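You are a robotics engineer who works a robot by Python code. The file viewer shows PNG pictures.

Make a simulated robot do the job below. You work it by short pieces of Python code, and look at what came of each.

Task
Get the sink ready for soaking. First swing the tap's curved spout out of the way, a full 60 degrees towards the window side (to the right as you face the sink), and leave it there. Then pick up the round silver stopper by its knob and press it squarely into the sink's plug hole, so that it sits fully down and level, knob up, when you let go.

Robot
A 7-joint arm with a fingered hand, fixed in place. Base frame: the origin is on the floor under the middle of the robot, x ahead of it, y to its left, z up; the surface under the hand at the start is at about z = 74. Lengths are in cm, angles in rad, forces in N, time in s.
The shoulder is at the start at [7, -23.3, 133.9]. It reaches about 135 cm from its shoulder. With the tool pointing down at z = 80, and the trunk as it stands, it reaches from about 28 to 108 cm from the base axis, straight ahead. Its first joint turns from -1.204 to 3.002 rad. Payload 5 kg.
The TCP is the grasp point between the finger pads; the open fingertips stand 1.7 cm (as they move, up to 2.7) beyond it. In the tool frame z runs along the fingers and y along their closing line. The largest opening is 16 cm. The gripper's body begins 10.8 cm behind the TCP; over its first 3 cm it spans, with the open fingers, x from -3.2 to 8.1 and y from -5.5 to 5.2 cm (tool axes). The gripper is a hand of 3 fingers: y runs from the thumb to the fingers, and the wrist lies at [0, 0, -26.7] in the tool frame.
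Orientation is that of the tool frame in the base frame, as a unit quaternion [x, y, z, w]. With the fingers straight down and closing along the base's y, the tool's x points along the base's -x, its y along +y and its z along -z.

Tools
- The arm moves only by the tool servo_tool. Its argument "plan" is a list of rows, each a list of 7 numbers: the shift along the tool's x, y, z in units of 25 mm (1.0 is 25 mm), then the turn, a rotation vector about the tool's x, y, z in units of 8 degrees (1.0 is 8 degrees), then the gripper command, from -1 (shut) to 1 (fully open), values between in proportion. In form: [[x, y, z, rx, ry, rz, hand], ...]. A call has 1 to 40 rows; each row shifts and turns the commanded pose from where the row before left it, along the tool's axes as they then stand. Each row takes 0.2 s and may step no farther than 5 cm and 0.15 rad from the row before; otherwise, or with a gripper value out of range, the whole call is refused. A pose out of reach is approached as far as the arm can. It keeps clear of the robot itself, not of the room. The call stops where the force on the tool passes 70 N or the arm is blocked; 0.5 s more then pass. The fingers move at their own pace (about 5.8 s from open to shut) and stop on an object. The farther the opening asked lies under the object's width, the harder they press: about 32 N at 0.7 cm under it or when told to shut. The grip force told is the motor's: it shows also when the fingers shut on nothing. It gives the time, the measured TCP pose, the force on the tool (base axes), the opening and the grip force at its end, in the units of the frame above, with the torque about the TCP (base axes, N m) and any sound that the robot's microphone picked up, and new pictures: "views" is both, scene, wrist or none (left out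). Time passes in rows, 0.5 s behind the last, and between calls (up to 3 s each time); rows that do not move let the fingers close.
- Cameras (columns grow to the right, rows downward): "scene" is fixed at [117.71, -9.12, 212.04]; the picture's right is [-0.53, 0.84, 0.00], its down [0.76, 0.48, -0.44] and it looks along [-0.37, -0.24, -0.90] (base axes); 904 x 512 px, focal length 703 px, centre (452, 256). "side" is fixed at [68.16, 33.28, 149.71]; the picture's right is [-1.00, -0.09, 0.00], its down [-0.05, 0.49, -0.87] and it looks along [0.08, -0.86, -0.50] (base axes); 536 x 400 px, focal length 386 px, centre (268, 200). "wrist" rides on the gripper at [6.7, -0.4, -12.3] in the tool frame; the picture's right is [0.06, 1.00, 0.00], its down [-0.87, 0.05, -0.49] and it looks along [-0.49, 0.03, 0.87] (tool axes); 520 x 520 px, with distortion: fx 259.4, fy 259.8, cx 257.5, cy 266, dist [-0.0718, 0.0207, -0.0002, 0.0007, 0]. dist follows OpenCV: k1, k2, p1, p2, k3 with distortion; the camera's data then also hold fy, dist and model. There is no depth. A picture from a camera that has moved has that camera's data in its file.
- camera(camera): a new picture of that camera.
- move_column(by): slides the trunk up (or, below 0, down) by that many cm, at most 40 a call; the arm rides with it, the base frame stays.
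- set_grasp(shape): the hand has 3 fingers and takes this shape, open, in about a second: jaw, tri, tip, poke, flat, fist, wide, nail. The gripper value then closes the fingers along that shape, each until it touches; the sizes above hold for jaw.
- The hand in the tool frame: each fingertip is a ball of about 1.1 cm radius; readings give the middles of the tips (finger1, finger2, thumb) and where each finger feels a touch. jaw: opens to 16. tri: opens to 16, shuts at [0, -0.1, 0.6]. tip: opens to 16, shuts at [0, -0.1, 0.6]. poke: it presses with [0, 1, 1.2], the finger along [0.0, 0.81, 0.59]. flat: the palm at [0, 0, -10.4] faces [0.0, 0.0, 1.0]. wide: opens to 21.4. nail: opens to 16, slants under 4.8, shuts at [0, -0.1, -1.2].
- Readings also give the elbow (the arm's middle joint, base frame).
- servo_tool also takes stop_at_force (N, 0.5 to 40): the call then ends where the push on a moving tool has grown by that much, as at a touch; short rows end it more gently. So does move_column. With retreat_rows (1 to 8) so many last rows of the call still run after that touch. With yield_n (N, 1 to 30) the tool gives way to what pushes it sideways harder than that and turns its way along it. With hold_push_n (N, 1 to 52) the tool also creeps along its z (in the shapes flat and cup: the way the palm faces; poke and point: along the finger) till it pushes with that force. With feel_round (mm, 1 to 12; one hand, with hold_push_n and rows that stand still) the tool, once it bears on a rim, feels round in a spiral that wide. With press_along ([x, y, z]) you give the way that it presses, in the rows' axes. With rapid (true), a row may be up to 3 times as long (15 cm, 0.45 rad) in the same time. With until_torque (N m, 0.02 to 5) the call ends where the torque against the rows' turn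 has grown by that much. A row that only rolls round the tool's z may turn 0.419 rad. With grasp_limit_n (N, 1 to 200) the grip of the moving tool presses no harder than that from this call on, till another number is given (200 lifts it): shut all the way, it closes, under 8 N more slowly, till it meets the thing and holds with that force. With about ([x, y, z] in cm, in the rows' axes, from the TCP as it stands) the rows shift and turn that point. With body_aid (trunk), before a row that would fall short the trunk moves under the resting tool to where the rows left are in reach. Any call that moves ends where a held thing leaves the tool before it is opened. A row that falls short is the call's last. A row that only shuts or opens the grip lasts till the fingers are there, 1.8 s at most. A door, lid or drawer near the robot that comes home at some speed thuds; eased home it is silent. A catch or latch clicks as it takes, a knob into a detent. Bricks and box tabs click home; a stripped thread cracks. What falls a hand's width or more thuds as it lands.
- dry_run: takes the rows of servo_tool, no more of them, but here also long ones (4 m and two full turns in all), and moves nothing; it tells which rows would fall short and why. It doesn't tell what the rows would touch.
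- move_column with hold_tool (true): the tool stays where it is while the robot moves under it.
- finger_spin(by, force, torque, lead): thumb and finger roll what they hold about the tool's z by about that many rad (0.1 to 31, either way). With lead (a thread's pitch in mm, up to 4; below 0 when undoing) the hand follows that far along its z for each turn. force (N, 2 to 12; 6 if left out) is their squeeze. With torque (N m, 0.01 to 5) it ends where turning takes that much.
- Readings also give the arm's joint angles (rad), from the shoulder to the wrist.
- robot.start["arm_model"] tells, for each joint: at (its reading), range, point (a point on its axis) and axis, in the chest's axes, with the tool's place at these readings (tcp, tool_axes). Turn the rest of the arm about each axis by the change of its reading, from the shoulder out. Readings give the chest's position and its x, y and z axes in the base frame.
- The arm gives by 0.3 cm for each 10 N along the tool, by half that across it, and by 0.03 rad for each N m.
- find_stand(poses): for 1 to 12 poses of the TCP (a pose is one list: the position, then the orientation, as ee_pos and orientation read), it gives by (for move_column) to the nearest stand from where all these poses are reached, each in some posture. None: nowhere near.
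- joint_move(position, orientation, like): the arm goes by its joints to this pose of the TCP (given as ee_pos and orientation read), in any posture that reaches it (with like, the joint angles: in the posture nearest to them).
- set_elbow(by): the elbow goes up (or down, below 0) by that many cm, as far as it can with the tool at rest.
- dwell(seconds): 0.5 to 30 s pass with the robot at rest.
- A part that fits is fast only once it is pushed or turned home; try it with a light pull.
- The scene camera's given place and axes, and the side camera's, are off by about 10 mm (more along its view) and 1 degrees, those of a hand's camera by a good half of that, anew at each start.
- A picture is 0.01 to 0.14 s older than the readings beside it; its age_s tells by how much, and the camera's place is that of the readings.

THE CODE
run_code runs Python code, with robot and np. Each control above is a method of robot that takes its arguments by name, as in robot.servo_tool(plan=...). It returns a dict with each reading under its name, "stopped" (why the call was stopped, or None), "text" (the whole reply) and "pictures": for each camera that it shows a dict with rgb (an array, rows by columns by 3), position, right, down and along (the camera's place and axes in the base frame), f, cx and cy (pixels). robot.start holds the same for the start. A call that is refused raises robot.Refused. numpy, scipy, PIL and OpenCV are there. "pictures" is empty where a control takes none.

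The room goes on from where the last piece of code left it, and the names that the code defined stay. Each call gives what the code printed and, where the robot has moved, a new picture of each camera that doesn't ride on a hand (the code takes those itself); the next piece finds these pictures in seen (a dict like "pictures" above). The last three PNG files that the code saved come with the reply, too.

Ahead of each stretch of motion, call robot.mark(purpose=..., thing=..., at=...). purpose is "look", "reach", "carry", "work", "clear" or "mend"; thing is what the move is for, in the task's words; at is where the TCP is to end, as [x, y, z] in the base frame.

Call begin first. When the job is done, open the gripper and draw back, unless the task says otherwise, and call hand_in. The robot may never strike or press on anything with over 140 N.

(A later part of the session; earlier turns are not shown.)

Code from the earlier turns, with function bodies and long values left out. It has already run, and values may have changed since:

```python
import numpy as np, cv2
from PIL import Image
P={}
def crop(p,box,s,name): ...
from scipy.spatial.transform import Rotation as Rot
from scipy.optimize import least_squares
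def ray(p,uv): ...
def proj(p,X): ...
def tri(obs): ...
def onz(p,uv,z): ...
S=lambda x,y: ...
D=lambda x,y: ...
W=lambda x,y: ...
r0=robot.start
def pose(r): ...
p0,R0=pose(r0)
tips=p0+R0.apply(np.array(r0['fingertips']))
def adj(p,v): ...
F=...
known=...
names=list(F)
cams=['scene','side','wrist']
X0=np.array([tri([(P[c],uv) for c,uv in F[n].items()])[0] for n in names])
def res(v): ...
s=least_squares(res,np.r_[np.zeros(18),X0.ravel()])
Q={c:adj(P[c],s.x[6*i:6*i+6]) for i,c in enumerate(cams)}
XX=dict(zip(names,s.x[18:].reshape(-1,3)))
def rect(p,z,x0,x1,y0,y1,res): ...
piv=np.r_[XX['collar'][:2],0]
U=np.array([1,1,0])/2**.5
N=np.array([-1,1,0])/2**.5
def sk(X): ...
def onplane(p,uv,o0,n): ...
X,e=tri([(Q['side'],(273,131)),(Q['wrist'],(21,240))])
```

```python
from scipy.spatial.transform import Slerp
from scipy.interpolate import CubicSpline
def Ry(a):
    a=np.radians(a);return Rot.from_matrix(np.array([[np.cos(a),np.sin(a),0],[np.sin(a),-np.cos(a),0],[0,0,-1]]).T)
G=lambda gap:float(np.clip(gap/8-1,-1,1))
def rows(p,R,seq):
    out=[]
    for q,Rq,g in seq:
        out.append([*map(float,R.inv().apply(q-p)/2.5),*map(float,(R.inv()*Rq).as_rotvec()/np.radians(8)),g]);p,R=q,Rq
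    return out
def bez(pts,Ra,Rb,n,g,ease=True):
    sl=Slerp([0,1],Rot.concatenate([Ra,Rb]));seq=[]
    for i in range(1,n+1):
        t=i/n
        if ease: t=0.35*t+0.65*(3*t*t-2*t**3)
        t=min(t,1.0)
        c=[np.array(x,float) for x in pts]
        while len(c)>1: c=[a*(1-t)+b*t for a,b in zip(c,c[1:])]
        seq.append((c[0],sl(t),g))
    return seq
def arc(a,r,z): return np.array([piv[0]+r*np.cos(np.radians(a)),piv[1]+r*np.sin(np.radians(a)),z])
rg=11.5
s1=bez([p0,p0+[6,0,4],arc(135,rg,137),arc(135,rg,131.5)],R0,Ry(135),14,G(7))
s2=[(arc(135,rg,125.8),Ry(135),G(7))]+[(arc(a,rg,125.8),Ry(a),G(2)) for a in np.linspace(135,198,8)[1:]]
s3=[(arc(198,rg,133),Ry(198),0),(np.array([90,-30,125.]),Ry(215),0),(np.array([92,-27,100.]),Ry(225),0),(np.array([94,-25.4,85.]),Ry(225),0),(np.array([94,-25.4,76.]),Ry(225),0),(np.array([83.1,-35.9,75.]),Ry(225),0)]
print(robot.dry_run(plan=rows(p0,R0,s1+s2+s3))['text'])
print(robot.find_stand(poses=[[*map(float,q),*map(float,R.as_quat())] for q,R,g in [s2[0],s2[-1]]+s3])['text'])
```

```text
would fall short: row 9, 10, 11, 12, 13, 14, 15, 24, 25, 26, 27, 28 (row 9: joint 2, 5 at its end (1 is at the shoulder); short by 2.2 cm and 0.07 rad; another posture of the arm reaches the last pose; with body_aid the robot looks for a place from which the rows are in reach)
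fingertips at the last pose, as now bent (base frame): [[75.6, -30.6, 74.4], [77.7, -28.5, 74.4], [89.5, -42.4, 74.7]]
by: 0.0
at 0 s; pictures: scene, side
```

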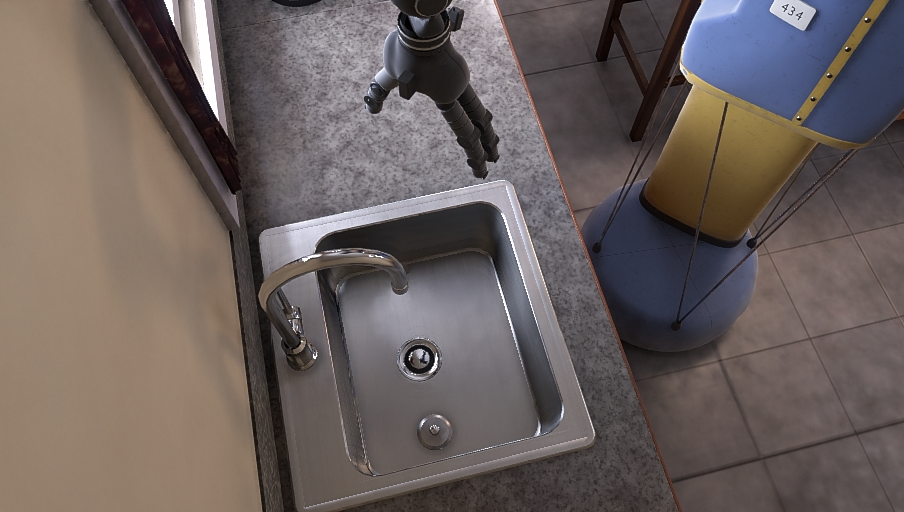

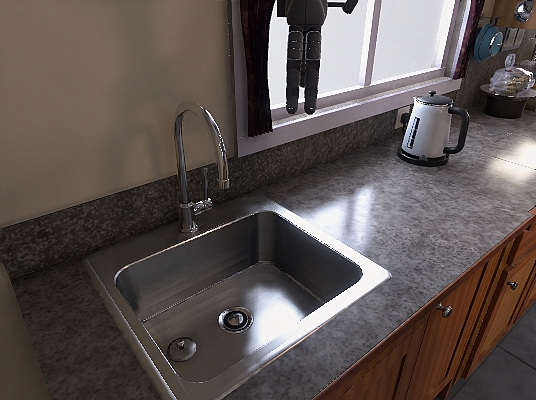

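```python
am=robot.start['arm_model']
AT=np.array(am['at']);RG=np.array(am['range']);PT=np.array(am['point']);AX=np.array(am['axis']);AX/=np.linalg.norm(AX,axis=1)[:,None]
CH=np.array(r0['chest position']);CA=np.array(r0['chest axes']).T
def fk(q,dz=0,full=False):
    R=np.eye(3);t=np.zeros(3);pts=[]
    for i in range(7):
        pts.append(R@PT[i]+t)
        Ri=Rot.from_rotvec(AX[i]*(q[i]-AT[i])).as_matrix()
        t=t+R@(PT[i]-Ri@PT[i]);R=R@Ri
    p=CH+[0,0,dz]+CA@(R@np.array(am['tcp'])+t);Rt=CA@R@np.array(am['tool_axes']).T
    if full: return p,Rt,CH+[0,0,dz]+np.array(pts)@CA.T
    return p,Rt
print(fk(AT,full=True))
def ik(p,R,q0,dz=0,w=0.02):
    Rm=R.as_matrix()
    def f(q):
        a,b=fk(q,dz);return np.r_[a-p,30*Rot.from_matrix(Rm.T@b).as_rotvec(),w*(q-q0)]
    s=least_squares(f,np.clip(q0,RG[:,0]+.01,RG[:,1]-.01),bounds=(RG[:,0],RG[:,1]),max_nfev=60)
    return s.x,np.linalg.norm(s.fun[:6])
rng=np.random.default_rng(0)
np.set_printoptions(suppress=True,linewidth=160)
for nm,p,R in [('spout',arc(135,rg,128),Ry(135)),('stop',np.array([94,-25.4,76.]),Ry(225)),('drain',np.array([83.1,-35.9,75.]),Ry(225))]:
    print(nm);L=[]
    for k in range(25):
        q,e=ik(p,R,rng.uniform(RG[:,0],RG[:,1]))
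        if e<.1: L.append(q)
    for q in sorted(L,key=lambda q:q[4]): print(q.round(2),fk(q,full=True)[2][3].round(0))
```

```text
(array([ 68.340136, -40.336056, 131.169892]), array([[-1.00001974e+00, -2.55000000e-05,  2.40150000e-03],
       [-7.39000000e-05,  1.00003379e+00, -2.99884000e-03],
       [-2.39955000e-03, -3.00068000e-03, -1.00005347e+00]]), array([[  6.91326 , -14.499322, 133.935124],
       [  6.915156, -23.299502, 133.935524],
       [ 11.959522, -33.534527, 146.322714],
       [ 27.231728, -56.110823, 174.910111],
       [ 63.433362, -36.09808 , 164.766715],
       [ 68.270774, -40.256103, 157.841336],
       [ 68.292082, -40.271345, 152.34102 ]]))
spout
[ 2.26  0.55 -2.35  1.19 -1.47  0.67  1.23] [ 47. -50. 163.]
[ 2.26  0.55 -2.35  1.19 -1.47  0.67  1.23] [ 47. -50. 163.]
[ 2.34  0.48 -2.57  1.24 -1.27  0.81  1.33] [ 45. -47. 167.]
[ 2.39 -0.04  2.57  1.34  0.81  0.99  2.66] [ 48. -23. 173.]
[ 2.19 -0.17  2.13  1.21  1.41  0.71  3.  ] [ 54. -17. 165.]
[ 2.19 -0.17  2.13  1.21  1.41  0.71  3.  ] [ 54. -17. 165.]
stop
[ 1.22  0.45 -1.31  0.96 -1.47 -0.31 -0.34] [ 56. -44. 117.]
[ 1.3   0.46 -1.5   0.99 -1.39 -0.18 -0.28] [ 57. -45. 120.]
[ 1.32  0.46 -1.56  1.   -1.36 -0.13 -0.26] [ 57. -45. 121.]
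[ 1.33  0.46 -1.58  1.   -1.35 -0.12 -0.26] [ 57. -45. 122.]
[ 1.42  0.45 -1.8   1.04 -1.25  0.03 -0.18] [ 58. -45. 125.]
[ 1.44  0.45 -1.85  1.05 -1.22  0.07 -0.16] [ 59. -44. 126.]
[ 1.45  0.45 -1.88  1.05 -1.21  0.08 -0.15] [ 59. -44. 127.]
[ 1.53  0.42 -2.05  1.08 -1.1   0.19 -0.07] [ 59. -43. 130.]
[ 0.66 -0.03  0.17  1.21 -0.44 -1.88 -2.05] [ 44. -22.  92.]
[ 1.72 -0.24  2.57  1.18  0.69  0.46  1.27] [ 62. -12. 139.]
[ 1.69 -0.27  2.48  1.16  0.77  0.42  1.34] [ 62. -11. 137.]
[ 0.76  0.14 -0.43  1.05  1.19 -1.99  3.  ] [ 48. -30.  96.]
[ 1.44 -0.4   1.85  1.04  1.23  0.06  1.69] [ 59.  -5. 126.]
drain
[ 1.13  0.73 -1.29  1.34 -1.47 -0.31 -0.24] [ 47. -58. 116.]
[ 1.22  0.75 -1.46  1.36 -1.38 -0.22 -0.21] [ 48. -59. 119.]
[ 1.23  0.75 -1.48  1.36 -1.38 -0.21 -0.21] [ 48. -59. 120.]
[ 1.25  0.75 -1.52  1.36 -1.36 -0.19 -0.2 ] [ 49. -59. 121.]
[ 1.69  0.63 -2.34  1.45 -0.88  0.17  0.06] [ 54. -54. 137.]
[ 0.51 -0.06  0.42  1.48 -0.62 -2.01 -2.13] [ 37. -21.  86.]
[ 1.75 -0.23  2.47  1.47  0.72  0.25  1.08] [ 62. -13. 141.]
[ 1.57 -0.36  2.11  1.43  1.04  0.08  1.27] [ 61.  -6. 132.]
[ 1.53 -0.38  2.03  1.42  1.1   0.04  1.3 ] [ 60.  -6. 130.]
[ 1.51 -0.39  1.99  1.41  1.12  0.02  1.32] [ 60.  -5. 129.]
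at 0 s; pictures: none, as the robot has not moved
```

```python
print('kettle',sk(onz(Q['side'],(423,158),89.5)),onz(Q['side'],(423,158),89.5))
ph=np.radians(np.linspace(-90,90,25))
def spout_pts(a):
    L=[arc(a,9.55+9.55*np.sin(t),116.5+9.55*np.cos(t)) for t in ph]
    L+=[arc(a,0,z) for z in np.arange(91,117,1.5)]+[arc(a,19.1,z) for z in np.arange(111,117,1.)]
    return np.array(L)
SP=spout_pts(135)
HP=np.array([[1.5,9.1,.6],[-1.5,9.1,.6],[0,-9.2,.5],[1.5,8,-5],[-1.5,8,-5],[0,-8,-5],[0,4,-11],[0,-4,-11],[7,0,-13],[-4,0,-12],[0,0,-20],[0,0,-26.7]])
def grasp_pose(a,phi,tilt=None,back=0,flip=False):
    tilt=phi if tilt is None else tilt
    R=Ry(a)*Rot.from_rotvec([0,-np.radians(tilt),0])
    if flip: R=R*Rot.from_rotvec([0,0,np.pi])
    p=arc(a,9.55+9.55*np.sin(np.radians(phi)),116.5+9.55*np.cos(np.radians(phi)))
    return p-R.apply([0,0,back]),R
def evalpath(qa,qb,verbose=False):
    pa,pb=fk(qa)[0],fk(qb)[0];dev=0;zm=1e9;cs=1e9;nm=1e9
    for t in np.linspace(0,1,21):
        p,R,J=fk(qa+(qb-qa)*t,full=True)
        s=np.clip((p-pa)@(pb-pa)/((pb-pa)@(pb-pa)),0,1);dev=max(dev,np.linalg.norm(p-pa-s*(pb-pa)));zm=min(zm,p[2])
        H=p+HP@R.T
        cs=min(cs,np.linalg.norm(H[:,None]-SP[None],axis=2).min());nm=min(nm,((np.r_[H,J]-piv)@N).min())
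        if verbose: print(round(t,2),p.round(0),sk(p).round(0),'z',R[:,2].round(2),'elbow',J[3].round(0),'wrist',sk(J[5]).round(0))
    return np.round([dev,min(pa[2],pb[2])-zm,cs,nm],1)
cands=[]
for phi in [20,45,65,90]:
  for flip in [False,True]:
    p,R=grasp_pose(135,phi,back=9,flip=flip);print(phi,flip,p.round(1),R.apply([0,0,1]).round(2));L=[]
    for k in range(24):
        q0=rng.uniform(RG[:,0],RG[:,1]);q0[:4]=[rng.uniform(0,2.6),0.7,0,1.6];q0[2]=-q0[0]
        q,e=ik(p,R,q0)
        if e<.1 and q[1]<1.5 and not any(np.abs(q-x).max()<.2 for x in L): L.append(q)
    for q in sorted(L,key=lambda q:q[0]):
        ev=evalpath(AT,q);cands.append((phi,flip,q,ev));print('  ',q.round(2),fk(q,full=True)[2][3].round(0),ev)
```

```text
kettle [-94.89  11.9   89.5 ] [  22.36983797 -109.17511968   89.5       ]
20 False [ 86.6 -39.3 133.9] [ 0.24 -0.24 -0.94]
   [ 2.39  0.61 -2.23  1.53 -1.47  0.29  1.52] [ 41. -53. 167.] [35.5 25.   1.3  9.4]
   [ 2.54  0.47 -2.57  1.58 -1.18  0.47  1.62] [ 38. -47. 174.] [33.4 27.2  1.6 10.7]
20 True [ 86.6 -39.3 133.9] [ 0.24 -0.24 -0.94]
   [ 2.39  0.61 -2.23  1.53 -1.47  0.29 -1.62] [ 41. -53. 167.] [35.5 25.   2.6  6.6]
   [ 2.54  0.47 -2.57  1.58 -1.18  0.47 -1.52] [ 38. -47. 174.] [33.4 27.2  1.6  8.8]
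45 False [ 81.9 -34.5 129.6] [ 0.5  -0.5  -0.71]
   [ 2.42  0.54 -2.28  1.96 -1.47 -0.13  2.  ] [ 42. -50. 170.] [33.7 26.3  7.4 13.8]
45 True [ 81.9 -34.5 129.6] [ 0.5  -0.5  -0.71]
   [ 2.42  0.54 -2.28  1.96 -1.47 -0.13 -1.14] [ 42. -50. 170.] [33.7 26.3  4.9 10.6]
   [ 2.58  0.37 -2.57  1.98 -1.19 -0.02 -1.09] [ 38. -42. 177.] [31.6 27.3  7.9 11.4]
65 False [ 79.2 -31.9 124.3] [ 0.64 -0.64 -0.42]
   [ 2.43  0.19 -2.57  2.15 -1.43 -0.36  2.5 ] [ 46. -32. 174.] [35.9 30.4 12.4 15.1]
65 True [ 79.2 -31.9 124.3] [ 0.64 -0.64 -0.42]
   [ 2.41  0.21 -2.53  2.15 -1.47 -0.37 -0.64] [ 46. -33. 173.] [36.2 30.3 12.4 13.4]
90 False [ 78.  -30.6 116.5] [ 0.71 -0.71 -0.  ]
   [ 0.26 -0.4  -0.14  2.17  0.99 -0.24 -2.53] [24. -1. 85.] [11.4  0.   1.   9.5]
   [ 0.35 -0.1  -0.4   2.15  1.38 -0.33 -2.46] [ 29. -16.  83.] [13.4  0.   0.5  8.1]
90 True [ 78.  -30.6 116.5] [ 0.71 -0.71 -0.  ]
   [ 0.28 -0.31 -0.21  2.16  1.1  -0.26  0.63] [25. -5. 84.] [11.9  0.   1.5 12.4]
   [ 0.38 -0.03 -0.46  2.14  1.47 -0.36  0.69] [ 31. -20.  83.] [13.9  0.   1.2 10. ]
at 0 s; pictures: none, as the robot has not moved
```

```python
def gp(a,phi,psi,back=0):
    p,R=grasp_pose(a,phi)
    R=R*Rot.from_rotvec([-np.radians(psi),0,0])
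    return p-R.apply([0,0,back]),R
cands=[]
for phi in [60,75,90]:
  for psi in [10,20,30,45]:
    p,R=gp(135,phi,psi,back=11);print(phi,psi,p.round(1),R.apply([0,0,1]).round(2));L=[]
    for q1 in np.linspace(0.6,2.6,9):
        q0=np.array([q1,0.8,-q1,2.0,0,-1.2,2.0])
        q,e=ik(p,R,q0)
        if e>=.1:
            q0[5:]=[1.2,0.5];q,e=ik(p,R,q0)
        if e<.1 and q[1]<1.5 and not any(np.abs(q-x).max()<.2 for x in L): L.append(q)
    for q in sorted(L,key=lambda q:q[0]):
        ev=evalpath(AT,q);cands.append((phi,psi,q,ev));print('  ',q.round(2),fk(q,full=True)[2][3].round(0),ev)
```

```text
60 10 [ 77.3 -32.6 126.7] [ 0.73 -0.48 -0.49]
   [ 2.44  0.48 -2.38  2.26 -1.47 -0.49  2.32] [ 42. -47. 171.] [34.3 26.5 12.9 15.8]
60 20 [ 76.3 -34.2 126.4] [ 0.82 -0.33 -0.47]
   [ 0.67  0.63 -0.38  2.37  0.27 -1.95 -0.86] [ 38. -55. 100.] [23.4  0.   5.3 -1.2]
   [ 2.37  0.74 -2.25  2.35 -1.47 -0.69  2.14] [ 39. -59. 163.] [35.4 23.2  8.5 16.1]
   [ 2.58  0.56 -2.57  2.35 -1.17 -0.65  2.16] [ 36. -51. 173.] [33.4 24.7 11.4 15.7]
60 30 [ 75.6 -36.  126. ] [ 0.88 -0.18 -0.43]
   [ 1.99  1.09 -1.73  2.39 -1.47 -0.83  1.73] [ 34. -71. 145.] [35.5 15.9  7.1 15.1]
   [ 2.34  1.01 -2.19  2.4  -1.24 -0.81  1.75] [ 32. -69. 155.] [35.6 18.1  6.6 14.9]
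   [ 2.55  0.9  -2.48  2.4  -1.04 -0.8   1.77] [ 30. -66. 163.] [34.6 19.9  7.6 14.8]
60 45 [ 75.  -38.6 125.2] [ 0.93  0.07 -0.35]
   [ 0.87  1.36 -0.59  2.39 -0.92 -0.74  0.92] [ 19. -78. 127.] [21.6  3.9 10.6 10.3]
   [ 1.05  1.4  -0.81  2.39 -0.86 -0.73  0.92] [ 19. -78. 130.] [23.5  4.1 10.6  9.9]
   [ 1.27  1.42 -1.06  2.39 -0.81 -0.73  0.93] [ 18. -78. 132.] [25.8  4.7 10.6  9.7]
   [ 1.5   1.44 -1.32  2.39 -0.77 -0.73  0.93] [ 18. -78. 134.] [28.2  5.5 10.6  9.7]
   [ 1.74  1.44 -1.58  2.39 -0.73 -0.73  0.94] [ 18. -78. 136.] [30.6  6.6 10.4  9.9]
   [ 2.    1.44 -1.86  2.39 -0.69 -0.73  0.94] [ 18. -78. 138.] [32.7  8.  10.2 10.2]
   [ 2.26  1.42 -2.16  2.39 -0.64 -0.72  0.95] [ 17. -78. 140.] [34.5  9.5 10.  10.6]
   [ 2.58  1.36 -2.53  2.39 -0.55 -0.72  0.96] [ 17. -78. 144.] [35.9 11.7  9.2 11.2]
75 10 [ 75.9 -31.2 121.8] [ 0.8  -0.55 -0.25]
   [ 1.01  0.88 -1.05  2.35 -0.1  -2.01 -0.05] [ 40. -65. 115.] [28.6  2.4  0.7 -1.7]
   [ 1.19  0.93 -1.28  2.35  0.08 -2.01 -0.08] [ 41. -66. 121.] [29.2  1.6  1.3 -2.3]
75 20 [ 74.9 -32.8 121.6] [ 0.88 -0.4  -0.24]
   [ 0.74  0.93 -0.72  2.43 -0.2  -1.76 -0.09] [ 33. -67. 110.] [23.7  1.8  2.9  1.7]
   [ 0.93  1.02 -1.    2.43  0.01 -1.76 -0.12] [ 34. -70. 117.] [24.4  0.6  3.2  0.9]
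   [ 1.13  1.07 -1.26  2.43  0.16 -1.76 -0.14] [ 35. -71. 122.] [25.4  0.1  3.   0.3]
   [ 1.33  1.09 -1.51  2.43  0.3  -1.77 -0.15] [ 36. -71. 127.] [26.4  0.   2.7 -0.2]
   [ 1.52  1.08 -1.76  2.43  0.44 -1.77 -0.17] [ 37. -71. 132.] [27.4  0.3  2.3 -0.5]
   [ 1.69  1.05 -1.98  2.43  0.56 -1.77 -0.18] [ 38. -70. 136.] [28.1  0.7  2.7 -0.6]
   [ 1.94  0.96 -2.32  2.43  0.79 -1.78 -0.2 ] [ 40. -68. 144.] [28.4  1.9  1.7 -0.7]
75 30 [ 74.2 -34.6 121.4] [ 0.95 -0.24 -0.22]
   [ 0.64  1.1  -0.76  2.47  0.26 -1.48 -0.41] [ 26. -72. 113.] [18.1  0.   5.5  3.9]
   [ 0.82  1.16 -1.    2.47  0.41 -1.48 -0.43] [ 27. -74. 118.] [19.1  0.   5.7  3.1]
   [ 1.01  1.2  -1.24  2.47  0.52 -1.48 -0.44] [ 28. -74. 122.] [20.3  0.   5.9  2.4]
   [ 1.23  1.21 -1.51  2.47  0.64 -1.48 -0.46] [ 29. -75. 126.] [21.7  0.   6.   1.8]
   [ 1.44  1.2  -1.77  2.47  0.75 -1.48 -0.47] [ 30. -74. 130.] [23.2  0.   5.9  1.3]
   [ 1.63  1.18 -2.    2.47  0.85 -1.48 -0.48] [ 32. -74. 134.] [24.2  0.   6.   1. ]
75 45 [ 73.8 -37.4 121. ] [ 0.98  0.02 -0.18]
   [ 0.55  1.42 -0.68  2.45 -0.09 -0.96  0.14] [ 15. -78. 126.] [16.4  1.2  9.8  7.6]
   [ 0.76  1.45 -0.91  2.45 -0.05 -0.96  0.15] [ 15. -79. 128.] [18.7  1.3 10.1  6.8]
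   [ 1.01  1.46 -1.18  2.45 -0.01 -0.96  0.15] [ 16. -79. 130.] [21.5  1.6 10.2  6. ]
   [ 1.25  1.47 -1.45  2.45  0.02 -0.96  0.15] [ 16. -79. 131.] [24.1  2.2 10.3  5.5]
   [ 1.5   1.47 -1.72  2.45  0.05 -0.96  0.16] [ 16. -79. 133.] [26.7  3.  10.3  5.3]
   [ 1.75  1.46 -1.98  2.45  0.08 -0.96  0.16] [ 17. -79. 134.] [29.   4.  10.2  5.2]
   [ 2.    1.44 -2.26  2.45  0.12 -0.96  0.17] [ 17. -79. 136.] [31.   5.3 10.   5.4]
   [ 2.26  1.4  -2.55  2.45  0.19 -0.96  0.17] [ 18. -78. 139.] [32.7  6.9  9.8  5.7]
90 10 [ 75.4 -30.7 116.5] [ 0.82 -0.57 -0.  ]
90 20 [ 74.4 -32.3 116.5] [ 0.91 -0.42 -0.  ]
   [ 1.04  0.98 -1.2   2.38 -0.96 -1.92  0.84] [ 37. -68. 118.] [37.8 11.   4.9  4. ]
   [ 1.21  1.   -1.43  2.39 -0.82 -1.91  0.82] [ 38. -69. 123.] [38.2 11.2  4.5  3.7]
   [ 1.39  1.01 -1.66  2.39 -0.68 -1.91  0.8 ] [ 39. -69. 128.] [38.6 11.7  3.8  3.5]
   [ 1.57  0.99 -1.9   2.39 -0.53 -1.9   0.78] [ 41. -68. 133.] [38.9 12.6  3.8  3.5]
   [ 1.74  0.95 -2.12  2.39 -0.38 -1.9   0.76] [ 42. -67. 138.] [38.7 13.7  4.   3.6]
   [ 1.98  0.82 -2.47  2.39 -0.08 -1.89  0.72] [ 45. -63. 147.] [37.7 15.6  6.2  3.7]
90 30 [ 73.8 -34.1 116.5] [ 0.97 -0.26 -0.  ]
   [ 1.22  1.05 -1.38  2.42 -1.39 -1.78  1.34] [ 36. -70. 124.] [42.3 13.   7.1  8.7]
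   [ 1.57  1.05 -1.82  2.42 -1.15 -1.76  1.32] [ 38. -70. 133.] [43.1 15.   6.9  8.6]
   [ 1.79  1.01 -2.11  2.43 -0.98 -1.76  1.31] [ 39. -69. 139.] [43.  17.   7.2  8.6]
   [ 2.01  0.91 -2.41  2.43 -0.76 -1.75  1.29] [ 41. -66. 147.] [42.  19.3  9.   8.6]
90 45 [ 73.4 -37.  116.5] [ 1.  0. -0.]
   [ 0.51  1.31 -1.02  2.41  0.81 -0.81 -0.81] [ 17. -77. 119.] [12.5  0.  10.4  7.9]
   [ 0.73  1.33 -1.28  2.41  0.88 -0.81 -0.8 ] [ 19. -77. 122.] [14.8  0.  10.3  6.7]
   [ 0.96  1.34 -1.54  2.41  0.94 -0.82 -0.79] [ 20. -77. 125.] [17.1  0.  10.3  5.7]
   [ 1.19  1.34 -1.81  2.41  1.   -0.82 -0.79] [ 22. -77. 127.] [19.4  0.  10.4  4.8]
   [ 1.41  1.32 -2.06  2.41  1.07 -0.82 -0.78] [ 24. -77. 129.] [21.4  0.  10.4  4.3]
   [ 1.59  1.28 -2.29  2.41  1.14 -0.83 -0.77] [ 26. -76. 132.] [22.9  0.  10.5  4. ]
   [ 1.8   1.21 -2.57  2.41  1.26 -0.84 -0.76] [ 29. -75. 136.] [24.2  0.7 10.7  4. ]
at 0 s; pictures: none, as the robot has not moved
```

```python
def ikb(p,R,q0,dz=0,lo=None,hi=None,wr=30,m=0.03):
    Rm=R.as_matrix();lo=RG[:,0]+m if lo is None else lo;hi=RG[:,1]-m if hi is None else hi
    def f(q):
        a,b=fk(q,dz);return np.r_[a+OFF-p,wr*Rot.from_matrix(Rm.T@b).as_rotvec(),0.01*(q-q0)]
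    s=least_squares(f,np.clip(q0,lo+.01,hi-.01),bounds=(lo,hi),max_nfev=80)
    return s.x,np.linalg.norm(s.fun[:3]),np.degrees(s.fun[3:6]/wr)
OFF=p0-fk(AT)[0]
lo=RG[:,0]+.03;lo[1]=1.65
for dz in [20,0,-15,-30,-45,-60,-70]:
  for nm,p,R in [('spout',arc(135,rg,128),Ry(135)),('stop',np.array([94,-25.4,76.]),Ry(210)),('drain',np.array([83.1,-35.9,75.]),Ry(210))]:
    q,e,r=ikb(p,R,AT,dz,lo=lo,wr=2)
    print(dz,nm,q.round(2),round(e,2),r.round(1),fk(q,dz,full=True)[2][3].round(0),fk(q,dz)[1][:,2].round(2))
```

```text
20 spout [-1.01  2.54  0.7   1.39 -1.13  0.54  1.49] 0.0 [-0. -0. -0.] [ 49. -53. 177.] [ 0.  0. -1.]
20 stop [-1.12  2.54  0.22  1.82 -0.   -0.07  0.53] 29.26 [ -2.5 -28.7   0.3] [ 51. -55. 171.] [ 0.4   0.28 -0.88]
20 drain [-1.12  2.54  0.09  1.85 -0.   -0.07  0.48] 23.8 [ -0.4 -21.5  -0.8] [ 50. -55. 171.] [ 0.31  0.19 -0.93]
0 spout [-0.87  2.54  0.85  1.27 -1.44  0.61  1.3 ] 0.0 [-2.9 -1.2 -0. ] [ 45. -53. 163.] [ 0.05  0.02 -1.  ]
0 stop [-1.12  2.54  0.31  1.77 -0.01 -0.07  0.53] 12.26 [ -2.7 -34.5  -0.3] [ 51. -54. 151.] [ 0.47  0.32 -0.82]
0 drain [-1.12  2.54  0.17  1.81 -0.01 -0.07  0.51] 5.52 [ -0.6 -26.1  -0. ] [ 50. -55. 151.] [ 0.38  0.23 -0.9 ]
-15 spout [-0.7   2.54  0.85  1.22 -1.44  0.67  1.27] 0.02 [-12.   -5.3  -0. ] [ 40. -53. 154.] [ 0.21  0.08 -0.97]
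-15 stop [-1.12  2.54  0.45  1.7  -0.11  0.    0.56] 0.57 [ -3.7 -36.2  -0. ] [ 51. -54. 136.] [ 0.48  0.35 -0.81]
-15 drain [-1.12  2.54  0.59  1.64 -0.81  0.31  0.46] 0.01 [-0.3 -2.1  0. ] [ 51. -54. 137.] [ 0.03  0.02 -1.  ]
-30 spout [-0.58  2.54  0.91  1.13 -1.44  0.67  1.24] 0.04 [-22.8 -11.1   0. ] [ 35. -53. 143.] [ 0.4   0.14 -0.9 ]
-30 stop [-1.12  2.54  0.93  1.51 -0.96  0.33  0.42] 0.03 [ -2.3 -14.3   0. ] [ 51. -53. 123.] [ 0.19  0.16 -0.97]
-30 drain [-0.94  2.54  0.64  1.65 -1.    0.46  0.41] 0.0 [-0. -0.  0.] [ 47. -53. 129.] [ 0.  0. -1.]
-45 spout [-0.53  2.54  1.08  0.99 -1.44  0.58  1.21] 0.06 [-35.  -18.9   0. ] [ 33. -53. 129.] [ 0.61  0.18 -0.77]
-45 stop [-1.12  2.54  1.25  1.38 -1.37  0.34  0.27] 0.02 [ -1.3 -12.2   0. ] [ 51. -52. 109.] [ 0.17  0.13 -0.98]
-45 drain [-0.81  2.54  0.73  1.59 -1.22  0.6   0.3 ] 0.0 [-0. -0.  0.] [ 43. -53. 120.] [ 0.  0. -1.]
-60 spout [-0.56  2.54  1.42  0.85 -1.44  0.3   1.14] 0.11 [-48.4 -29.9   0. ] [ 33. -52. 114.] [ 0.81  0.19 -0.55]
-60 stop [-0.99  2.54  1.31  1.32 -1.44  0.41  0.22] 0.03 [ -1.7 -18.6   0. ] [ 48. -52. 100.] [ 0.26  0.19 -0.95]
-60 drain [-0.71  2.54  0.85  1.46 -1.44  0.68  0.15] 0.0 [-0.1 -3.8  0. ] [ 40. -53. 109.] [ 0.06  0.04 -1.  ]
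-70 spout [-0.51  2.54  1.4   0.82 -1.24  0.3   1.19] 0.14 [-59.9 -36.2   0. ] [ 31. -52. 106.] [ 0.91  0.22 -0.34]
-70 stop [-0.9   2.54  1.33  1.27 -1.44  0.44  0.2 ] 0.04 [ -1.7 -24.9   0. ] [ 45. -52.  93.] [ 0.35  0.24 -0.91]
-70 drain [-0.6   2.54  0.85  1.41 -1.44  0.73  0.11] 0.01 [ -0.  -10.9   0. ] [ 36. -53. 102.] [ 0.16  0.1  -0.98]
at 0 s; pictures: none, as the robot has not moved
```

```python
def HPg(gap):
    h=gap/2+1.1;k=max(5.0,h*0.55+3.5)
    return np.array([[1.5,h,1.3],[-1.5,h,1.3],[0,-h,1.3],[1.5,k-1,-5],[-1.5,k-1,-5],[0,-k+1,-5],[0,4,-11],[0,-4,-11],[7,0,-13],[-4,0,-12],[0,0,-20],[0,0,-26.7]])
def clear(seq,SP,gap):
    return round(min(np.linalg.norm((p+R.apply(HPg(gap)))[:,None]-SP[None],axis=2).min() for p,R,g in seq),1)
for phi,psi in [(15,5),(15,10),(25,5),(25,10),(35,5),(35,10),(45,10)]:
    pg,Rg=gp(135,phi,psi);pp,_=gp(135,phi,psi,back=6);pb,_=gp(135,phi,psi,back=11)
    s1=bez([p0,p0+[4,1,3],pb,pp],R0,Rg,12,G(7))
    s2=[(pg,Rg,G(7))]+[(*gp(a,phi,psi),G(2)) for a in np.linspace(135,200,8)[1:]]+[(*gp(200,phi,psi,back=7),0)]
    t=robot.dry_run(plan=rows(p0,R0,s1+s2))['text'].split('\n')[0]
    pe,Re=gp(200,phi,psi)
    print(phi,psi,t,clear(s1,SP,16),clear(s1,SP,7),'wrist end',sk(pe+Re.apply([0,0,-26.7])),ikb(pg,Rg,AT)[0].round(2))
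```

```text
15 5 every row is in reach 10.2 6.6 wrist end [-18.12   5.88 151.42] [-0.73  2.53  0.67  1.56 -1.15  0.4   1.57]
15 10 every row is in reach 10.2 6.6 wrist end [-19.02   3.75 151.12] [-0.7   2.48  0.66  1.61 -1.06  0.38  1.59]
25 5 every row is in reach 10.3 6.6 wrist end [-23.48   8.38 149.26] [-0.69  2.54  0.65  1.72 -1.12  0.19  1.69]
25 10 every row is in reach 10.3 6.6 wrist end [-24.34   6.24 148.99] [-0.64  2.5   0.6   1.76 -1.01  0.18  1.7 ]
35 5 every row is in reach 10.3 6.6 wrist end [-28.43  10.69 146.11] [-0.7   2.54  0.69  1.84 -1.17 -0.03  1.8 ]
35 10 every row is in reach 10.3 6.6 wrist end [-29.25   8.52 145.86] [-0.62  2.54  0.57  1.89 -1.01 -0.04  1.8 ]
45 10 every row is in reach 10.2 6.6 wrist end [-33.59  10.55 141.85] [-0.68  2.54  0.64  1.99 -1.11 -0.28  1.89]
at 0 s; pictures: scene, side
```

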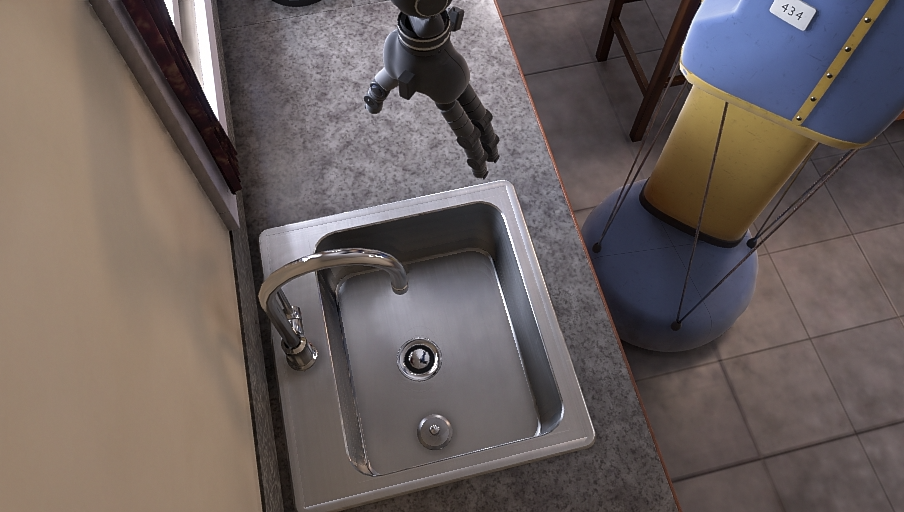

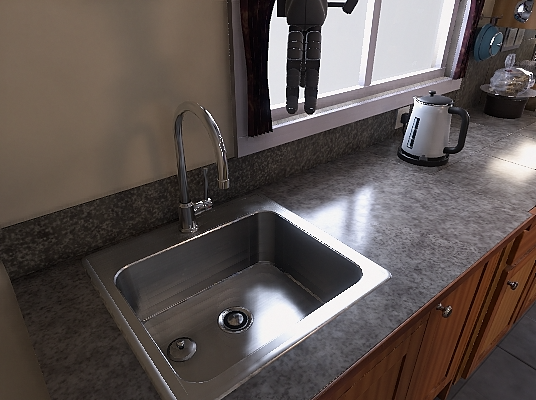

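```python
phi,psi=35,5
pg,Rg=gp(135,phi,psi);pp,_=gp(135,phi,psi,back=5.5);pb,_=gp(135,phi,psi,back=10)
s1=bez([p0,p0+[4,1,2],pb,pp],R0,Rg,13,G(7))
robot.mark(purpose='reach',thing="tap's curved spout",at=[float(x) for x in pg])
r=robot.servo_tool(plan=rows(p0,R0,s1),views='wrist')
print(r['text']);print(pp,Rg.as_quat())
w1=r['pictures']['wrist'];r1=r
def overlay(p,pts,name,s=2,box=None):
    im=np.asarray(p['rgb']).astype(np.uint8);box=box or (0,0,im.shape[1],im.shape[0])
    im=cv2.resize(im[box[1]:box[3],box[0]:box[2]],None,fx=s,fy=s,interpolation=cv2.INTER_CUBIC)
    for uv in np.atleast_2d(proj(p,pts)): cv2.circle(im,(int((uv[0]-box[0])*s),int((uv[1]-box[1])*s)),2,(255,0,0),-1)
    Image.fromarray(im).save(name)
overlay(w1,np.r_[SP,[XX['drain'],XX['knob']]],'a.png')
```

```text
t: 3.7
ee_pos: [84.51, -37.97, 129.04]
orientation: [0.354, 0.885, -0.076, 0.294]
force: [-0.2, -0.5, 0.2]
wrist_torque: [0.02, -0.02, 0.0]
finger_gap: 6.98
gripper_force: 0.0
shape: jaw
fingertips: [[1.49, 4.69, 0.54], [-1.53, 4.61, 0.58], [-0.02, -4.69, 0.58]]
joint angles: [-0.632, 2.536, 0.731, 1.888, -1.237, 0.012, 1.826]
elbow: [37.43, -53.32, 170.58]
joints allow a turn about the tool's z of: [1.222, -4.712]
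trunk travel left (down, up): [-72.9, 21.1]
chest position: [0.49, -0.6, 133.87]
chest axes: [[1.0, 0.0001, -0.004], [-0.0001, 1.0, 0.0041], [0.004, -0.0041, 1.0]]
[ 84.69536877 -37.98633073 128.8110941 ] [ 0.35250614  0.88530045 -0.07653171  0.29347136]
at 4 s; pictures: scene, side, a.png
```

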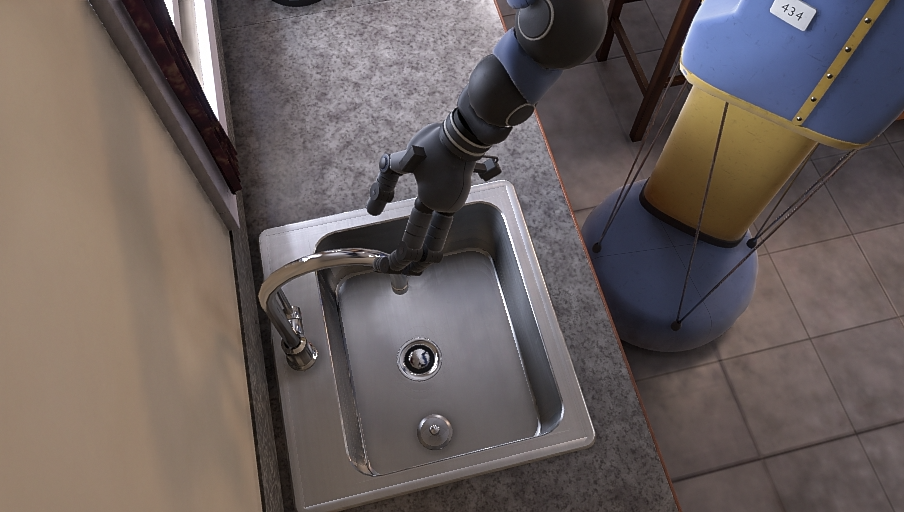

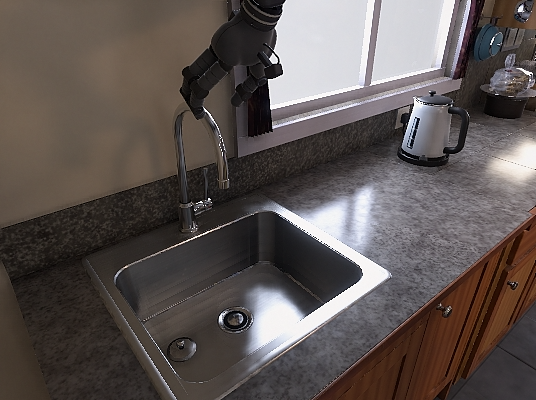

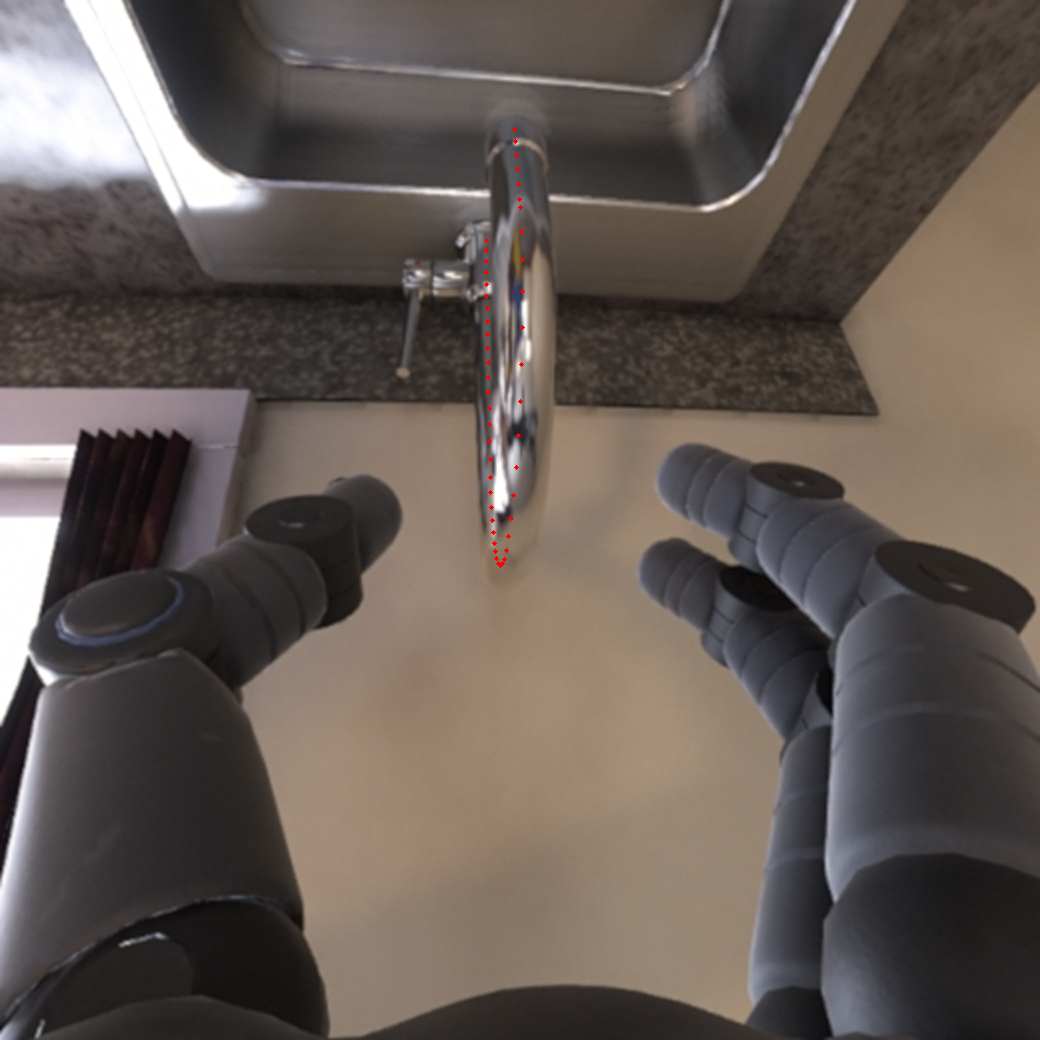

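```python
p,R=pose(r)
pg,Rg=gp(135,phi,psi,back=0.4)
seq=bez([p,pg],R,Rg,5,G(4.2))+[(pg,Rg,-1.0)]*2
r=robot.servo_tool(plan=rows(p,R,seq),grasp_limit_n=14,views='wrist')
print(r['text']);print(pg)
overlay(r['pictures']['wrist'],SP,'a.png');r2=r
```

```text
t: 7.2
ee_pos: [87.08, -39.74, 124.44]
orientation: [0.354, 0.884, -0.076, 0.294]
force: [0.6, -2.6, -0.4]
mean force: [-0.31, -1.18, -0.01]
wrist_torque: [-0.05, -0.03, 0.01]
finger_gap: 1.88
gripper_force: 13.1
shape: jaw
fingertips: [[1.51, 1.92, 0.62], [-1.53, 1.84, 0.66], [0.03, -2.11, 0.5]]
touch: [[1.58, 1.09, 0.46], [-1.5, 1.06, 0.52], [-0.03, -1.17, 0.42]]
joint angles: [-0.737, 2.498, 0.77, 1.845, -1.241, -0.068, 1.789]
elbow: [40.16, -55.1, 166.85]
joints allow a turn about the tool's z of: [1.222, -4.712]
trunk travel left (down, up): [-72.9, 21.1]
chest position: [0.68, -0.61, 133.86]
chest axes: [[1.0, 0.0, -0.0045], [0.0, 1.0, 0.0045], [0.0045, -0.0045, 1.0]]
[ 87.0702595  -39.73261162 124.64931599]
at 7 s; pictures: scene, side, a.png
```

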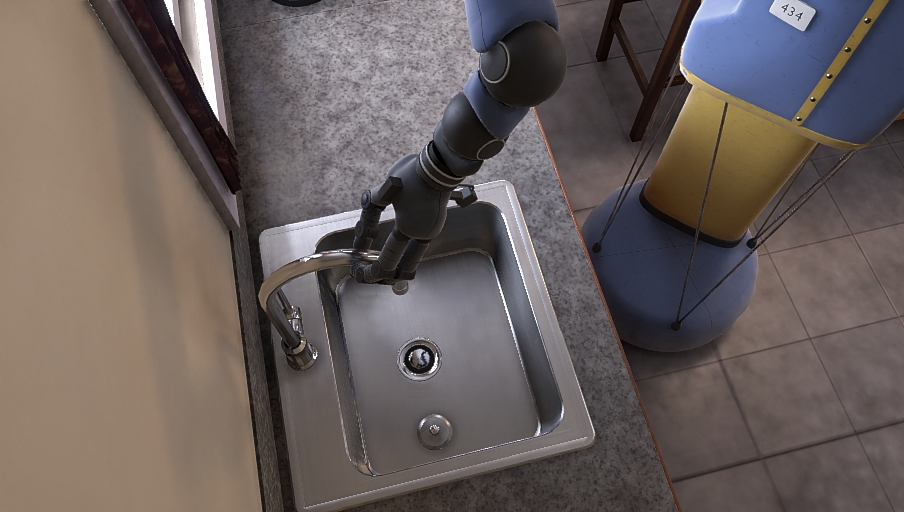

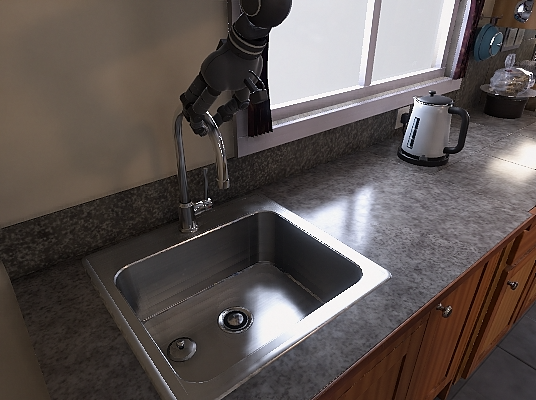

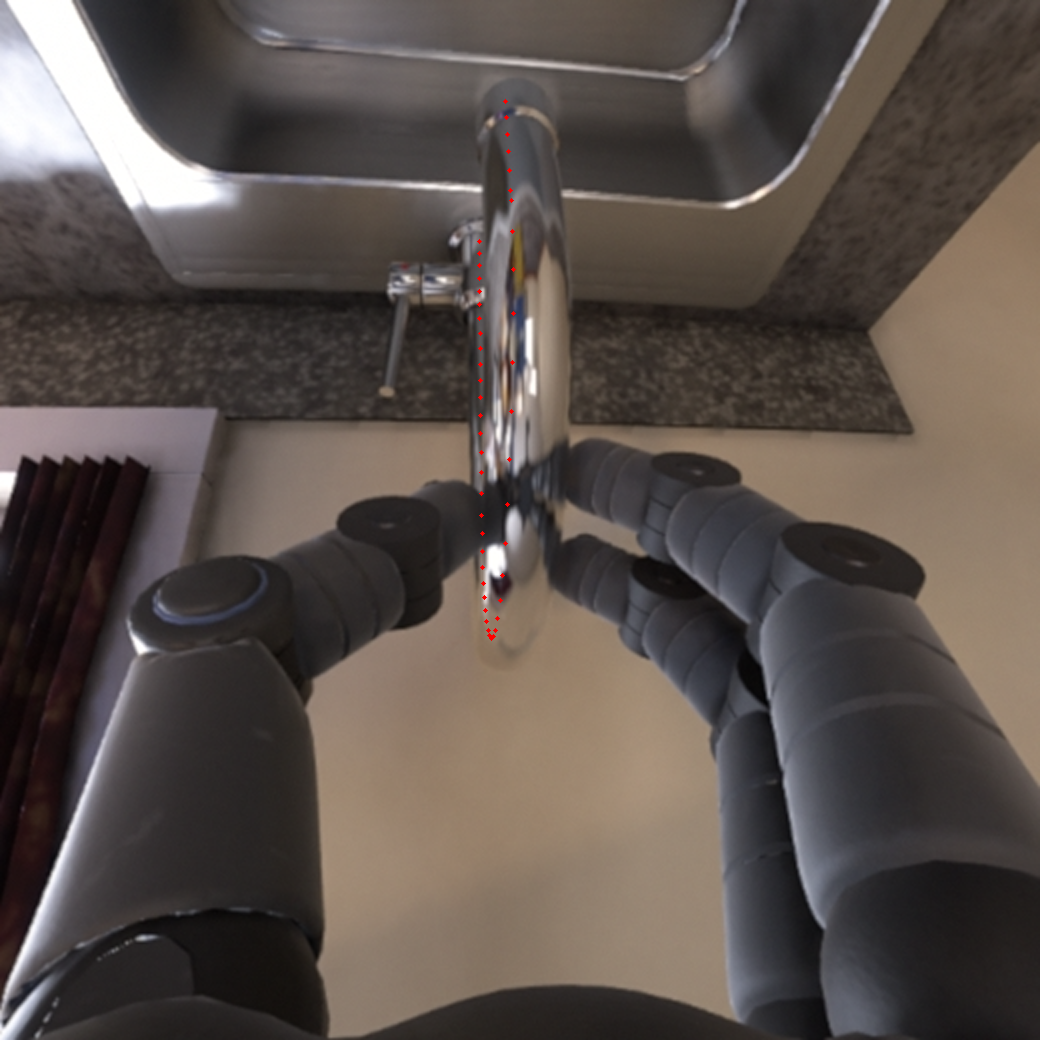

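```python
p,R=pose(r)
def swing(p,R,d):
    Z=Rot.from_rotvec([0,0,np.radians(d)]);return piv+Z.apply(p-piv),Z*R
seq=[(*swing(p,R,d),-1.0) for d in np.linspace(0,62.5,26)[1:]]
print(robot.dry_run(plan=rows(p,R,seq))['text'])
robot.mark(purpose='work',thing="tap's curved spout",at=[float(x) for x in seq[-1][0]])
r=robot.servo_tool(plan=rows(p,R,seq),stop_at_force=28,views='wrist')
print(r['text']);print(seq[-1][0]);r3=r
overlay(r['pictures']['wrist'],spout_pts(197.5),'a.png')
```

```text
every row is in reach
fingertips at the last pose, as now bent (base frame): [[82.0, -53.5, 123.5], [84.3, -52.7, 125.2], [84.5, -56.9, 124.2]]
t: 14.2
ee_pos: [83.26, -54.69, 124.57]
orientation: [-0.163, 0.94, 0.088, 0.288]
force: [-10.3, 8.9, -3.5]
wrist_torque: [0.01, 0.1, 0.06]
finger_gap: 1.71
gripper_force: 13.9
shape: jaw
fingertips: [[1.48, 2.17, 0.73], [-1.48, 2.11, 0.75], [0.09, -1.8, 0.43]]
touch: [[1.63, 1.48, 0.66], [-1.43, 1.37, 0.57], [0.07, -0.92, 0.41]]
joint angles: [-0.559, 1.979, 0.649, 1.737, -0.916, 0.316, 0.274]
elbow: [22.36, -73.85, 153.1]
joints allow a turn about the tool's z of: [2.793, -3.665]
trunk travel left (down, up): [-72.9, 21.1]
chest position: [0.44, -0.64, 133.92]
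chest axes: [[1.0, 0.0005, -0.0027], [-0.0005, 1.0, 0.0051], [0.0027, -0.0051, 1.0]]
[ 83.35410825 -55.11138355 124.44      ]
at 14 s; pictures: scene, side, a.png
```

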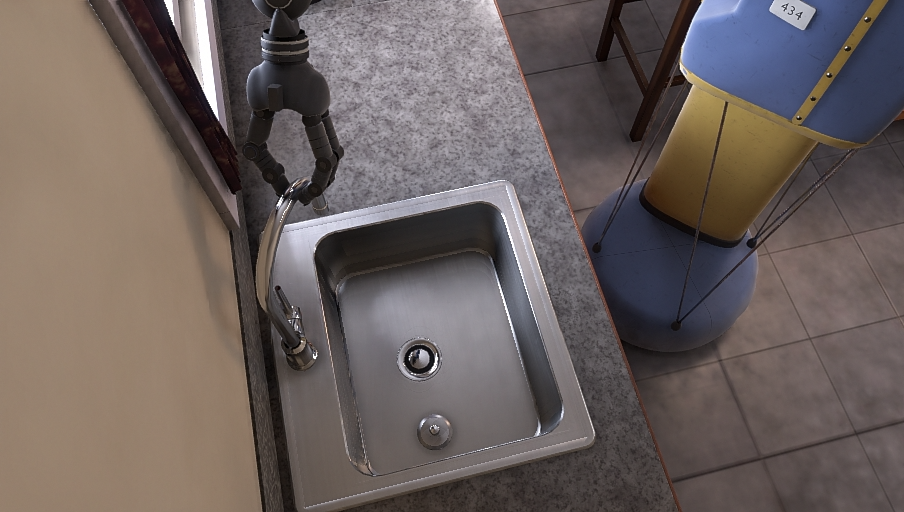

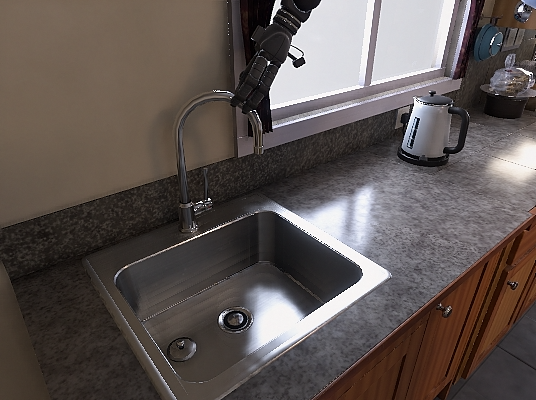

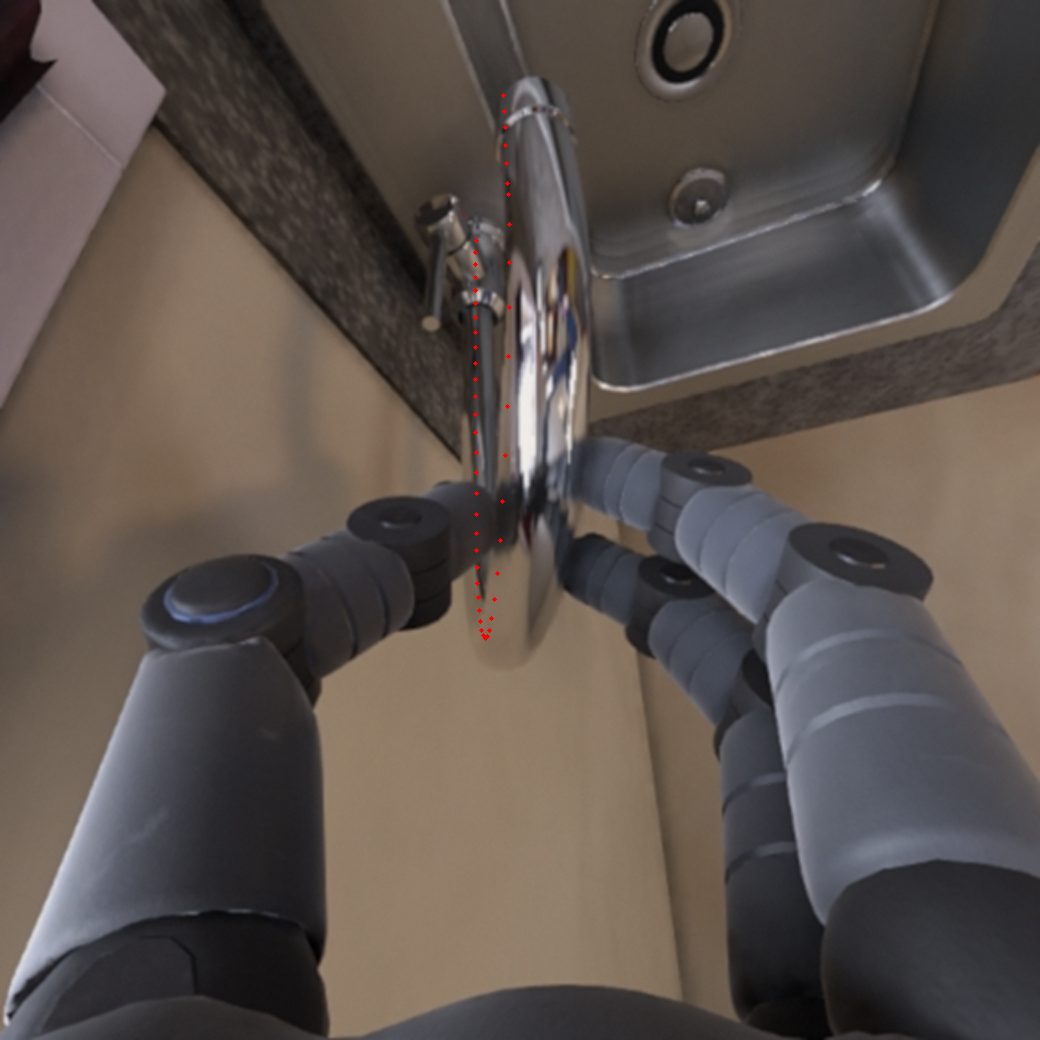

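```python
sc3,sd3=seen['scene'],seen['side']
crop(sc3,(250,160,350,240),10,'a.png')
crop(sd3,(215,85,285,165),12,'b.png')
for rr in (r2,r3):
    p,R=pose(rr);T=np.array(rr['touch']);c=p+R.apply((T[:2].mean(0)+T[2])/2)
    print(c,np.degrees(np.arctan2(c[1]-piv[1],c[0]-piv[0]))%360)
for a in (135,193,195,197,199):
    X=arc(a,19.11,113);print(a,(proj(Q['scene'],X)-[250,160])*10,(proj(Q['side'],X)-[215,85])*12)
```

```text
[ 87.25747403 -39.92812982 124.06261904] 135.15574129205515
[ 83.36606405 -54.34374174 124.12000763] 194.84630719098155
135 [1498.51061586 1240.28734406] [ 100.59487721 1135.50756197]
193 [745.26465262 458.60292596] [521.24286905 758.51394667]
195 [706.63159213 447.67151656] [517.40256983 746.30451125]
197 [667.53060895 437.96089844] [512.49835307 734.30243845]
199 [628.00011351 429.47804062] [506.55433184 722.51724427]
at 14 s; pictures: a.png, b.png
```

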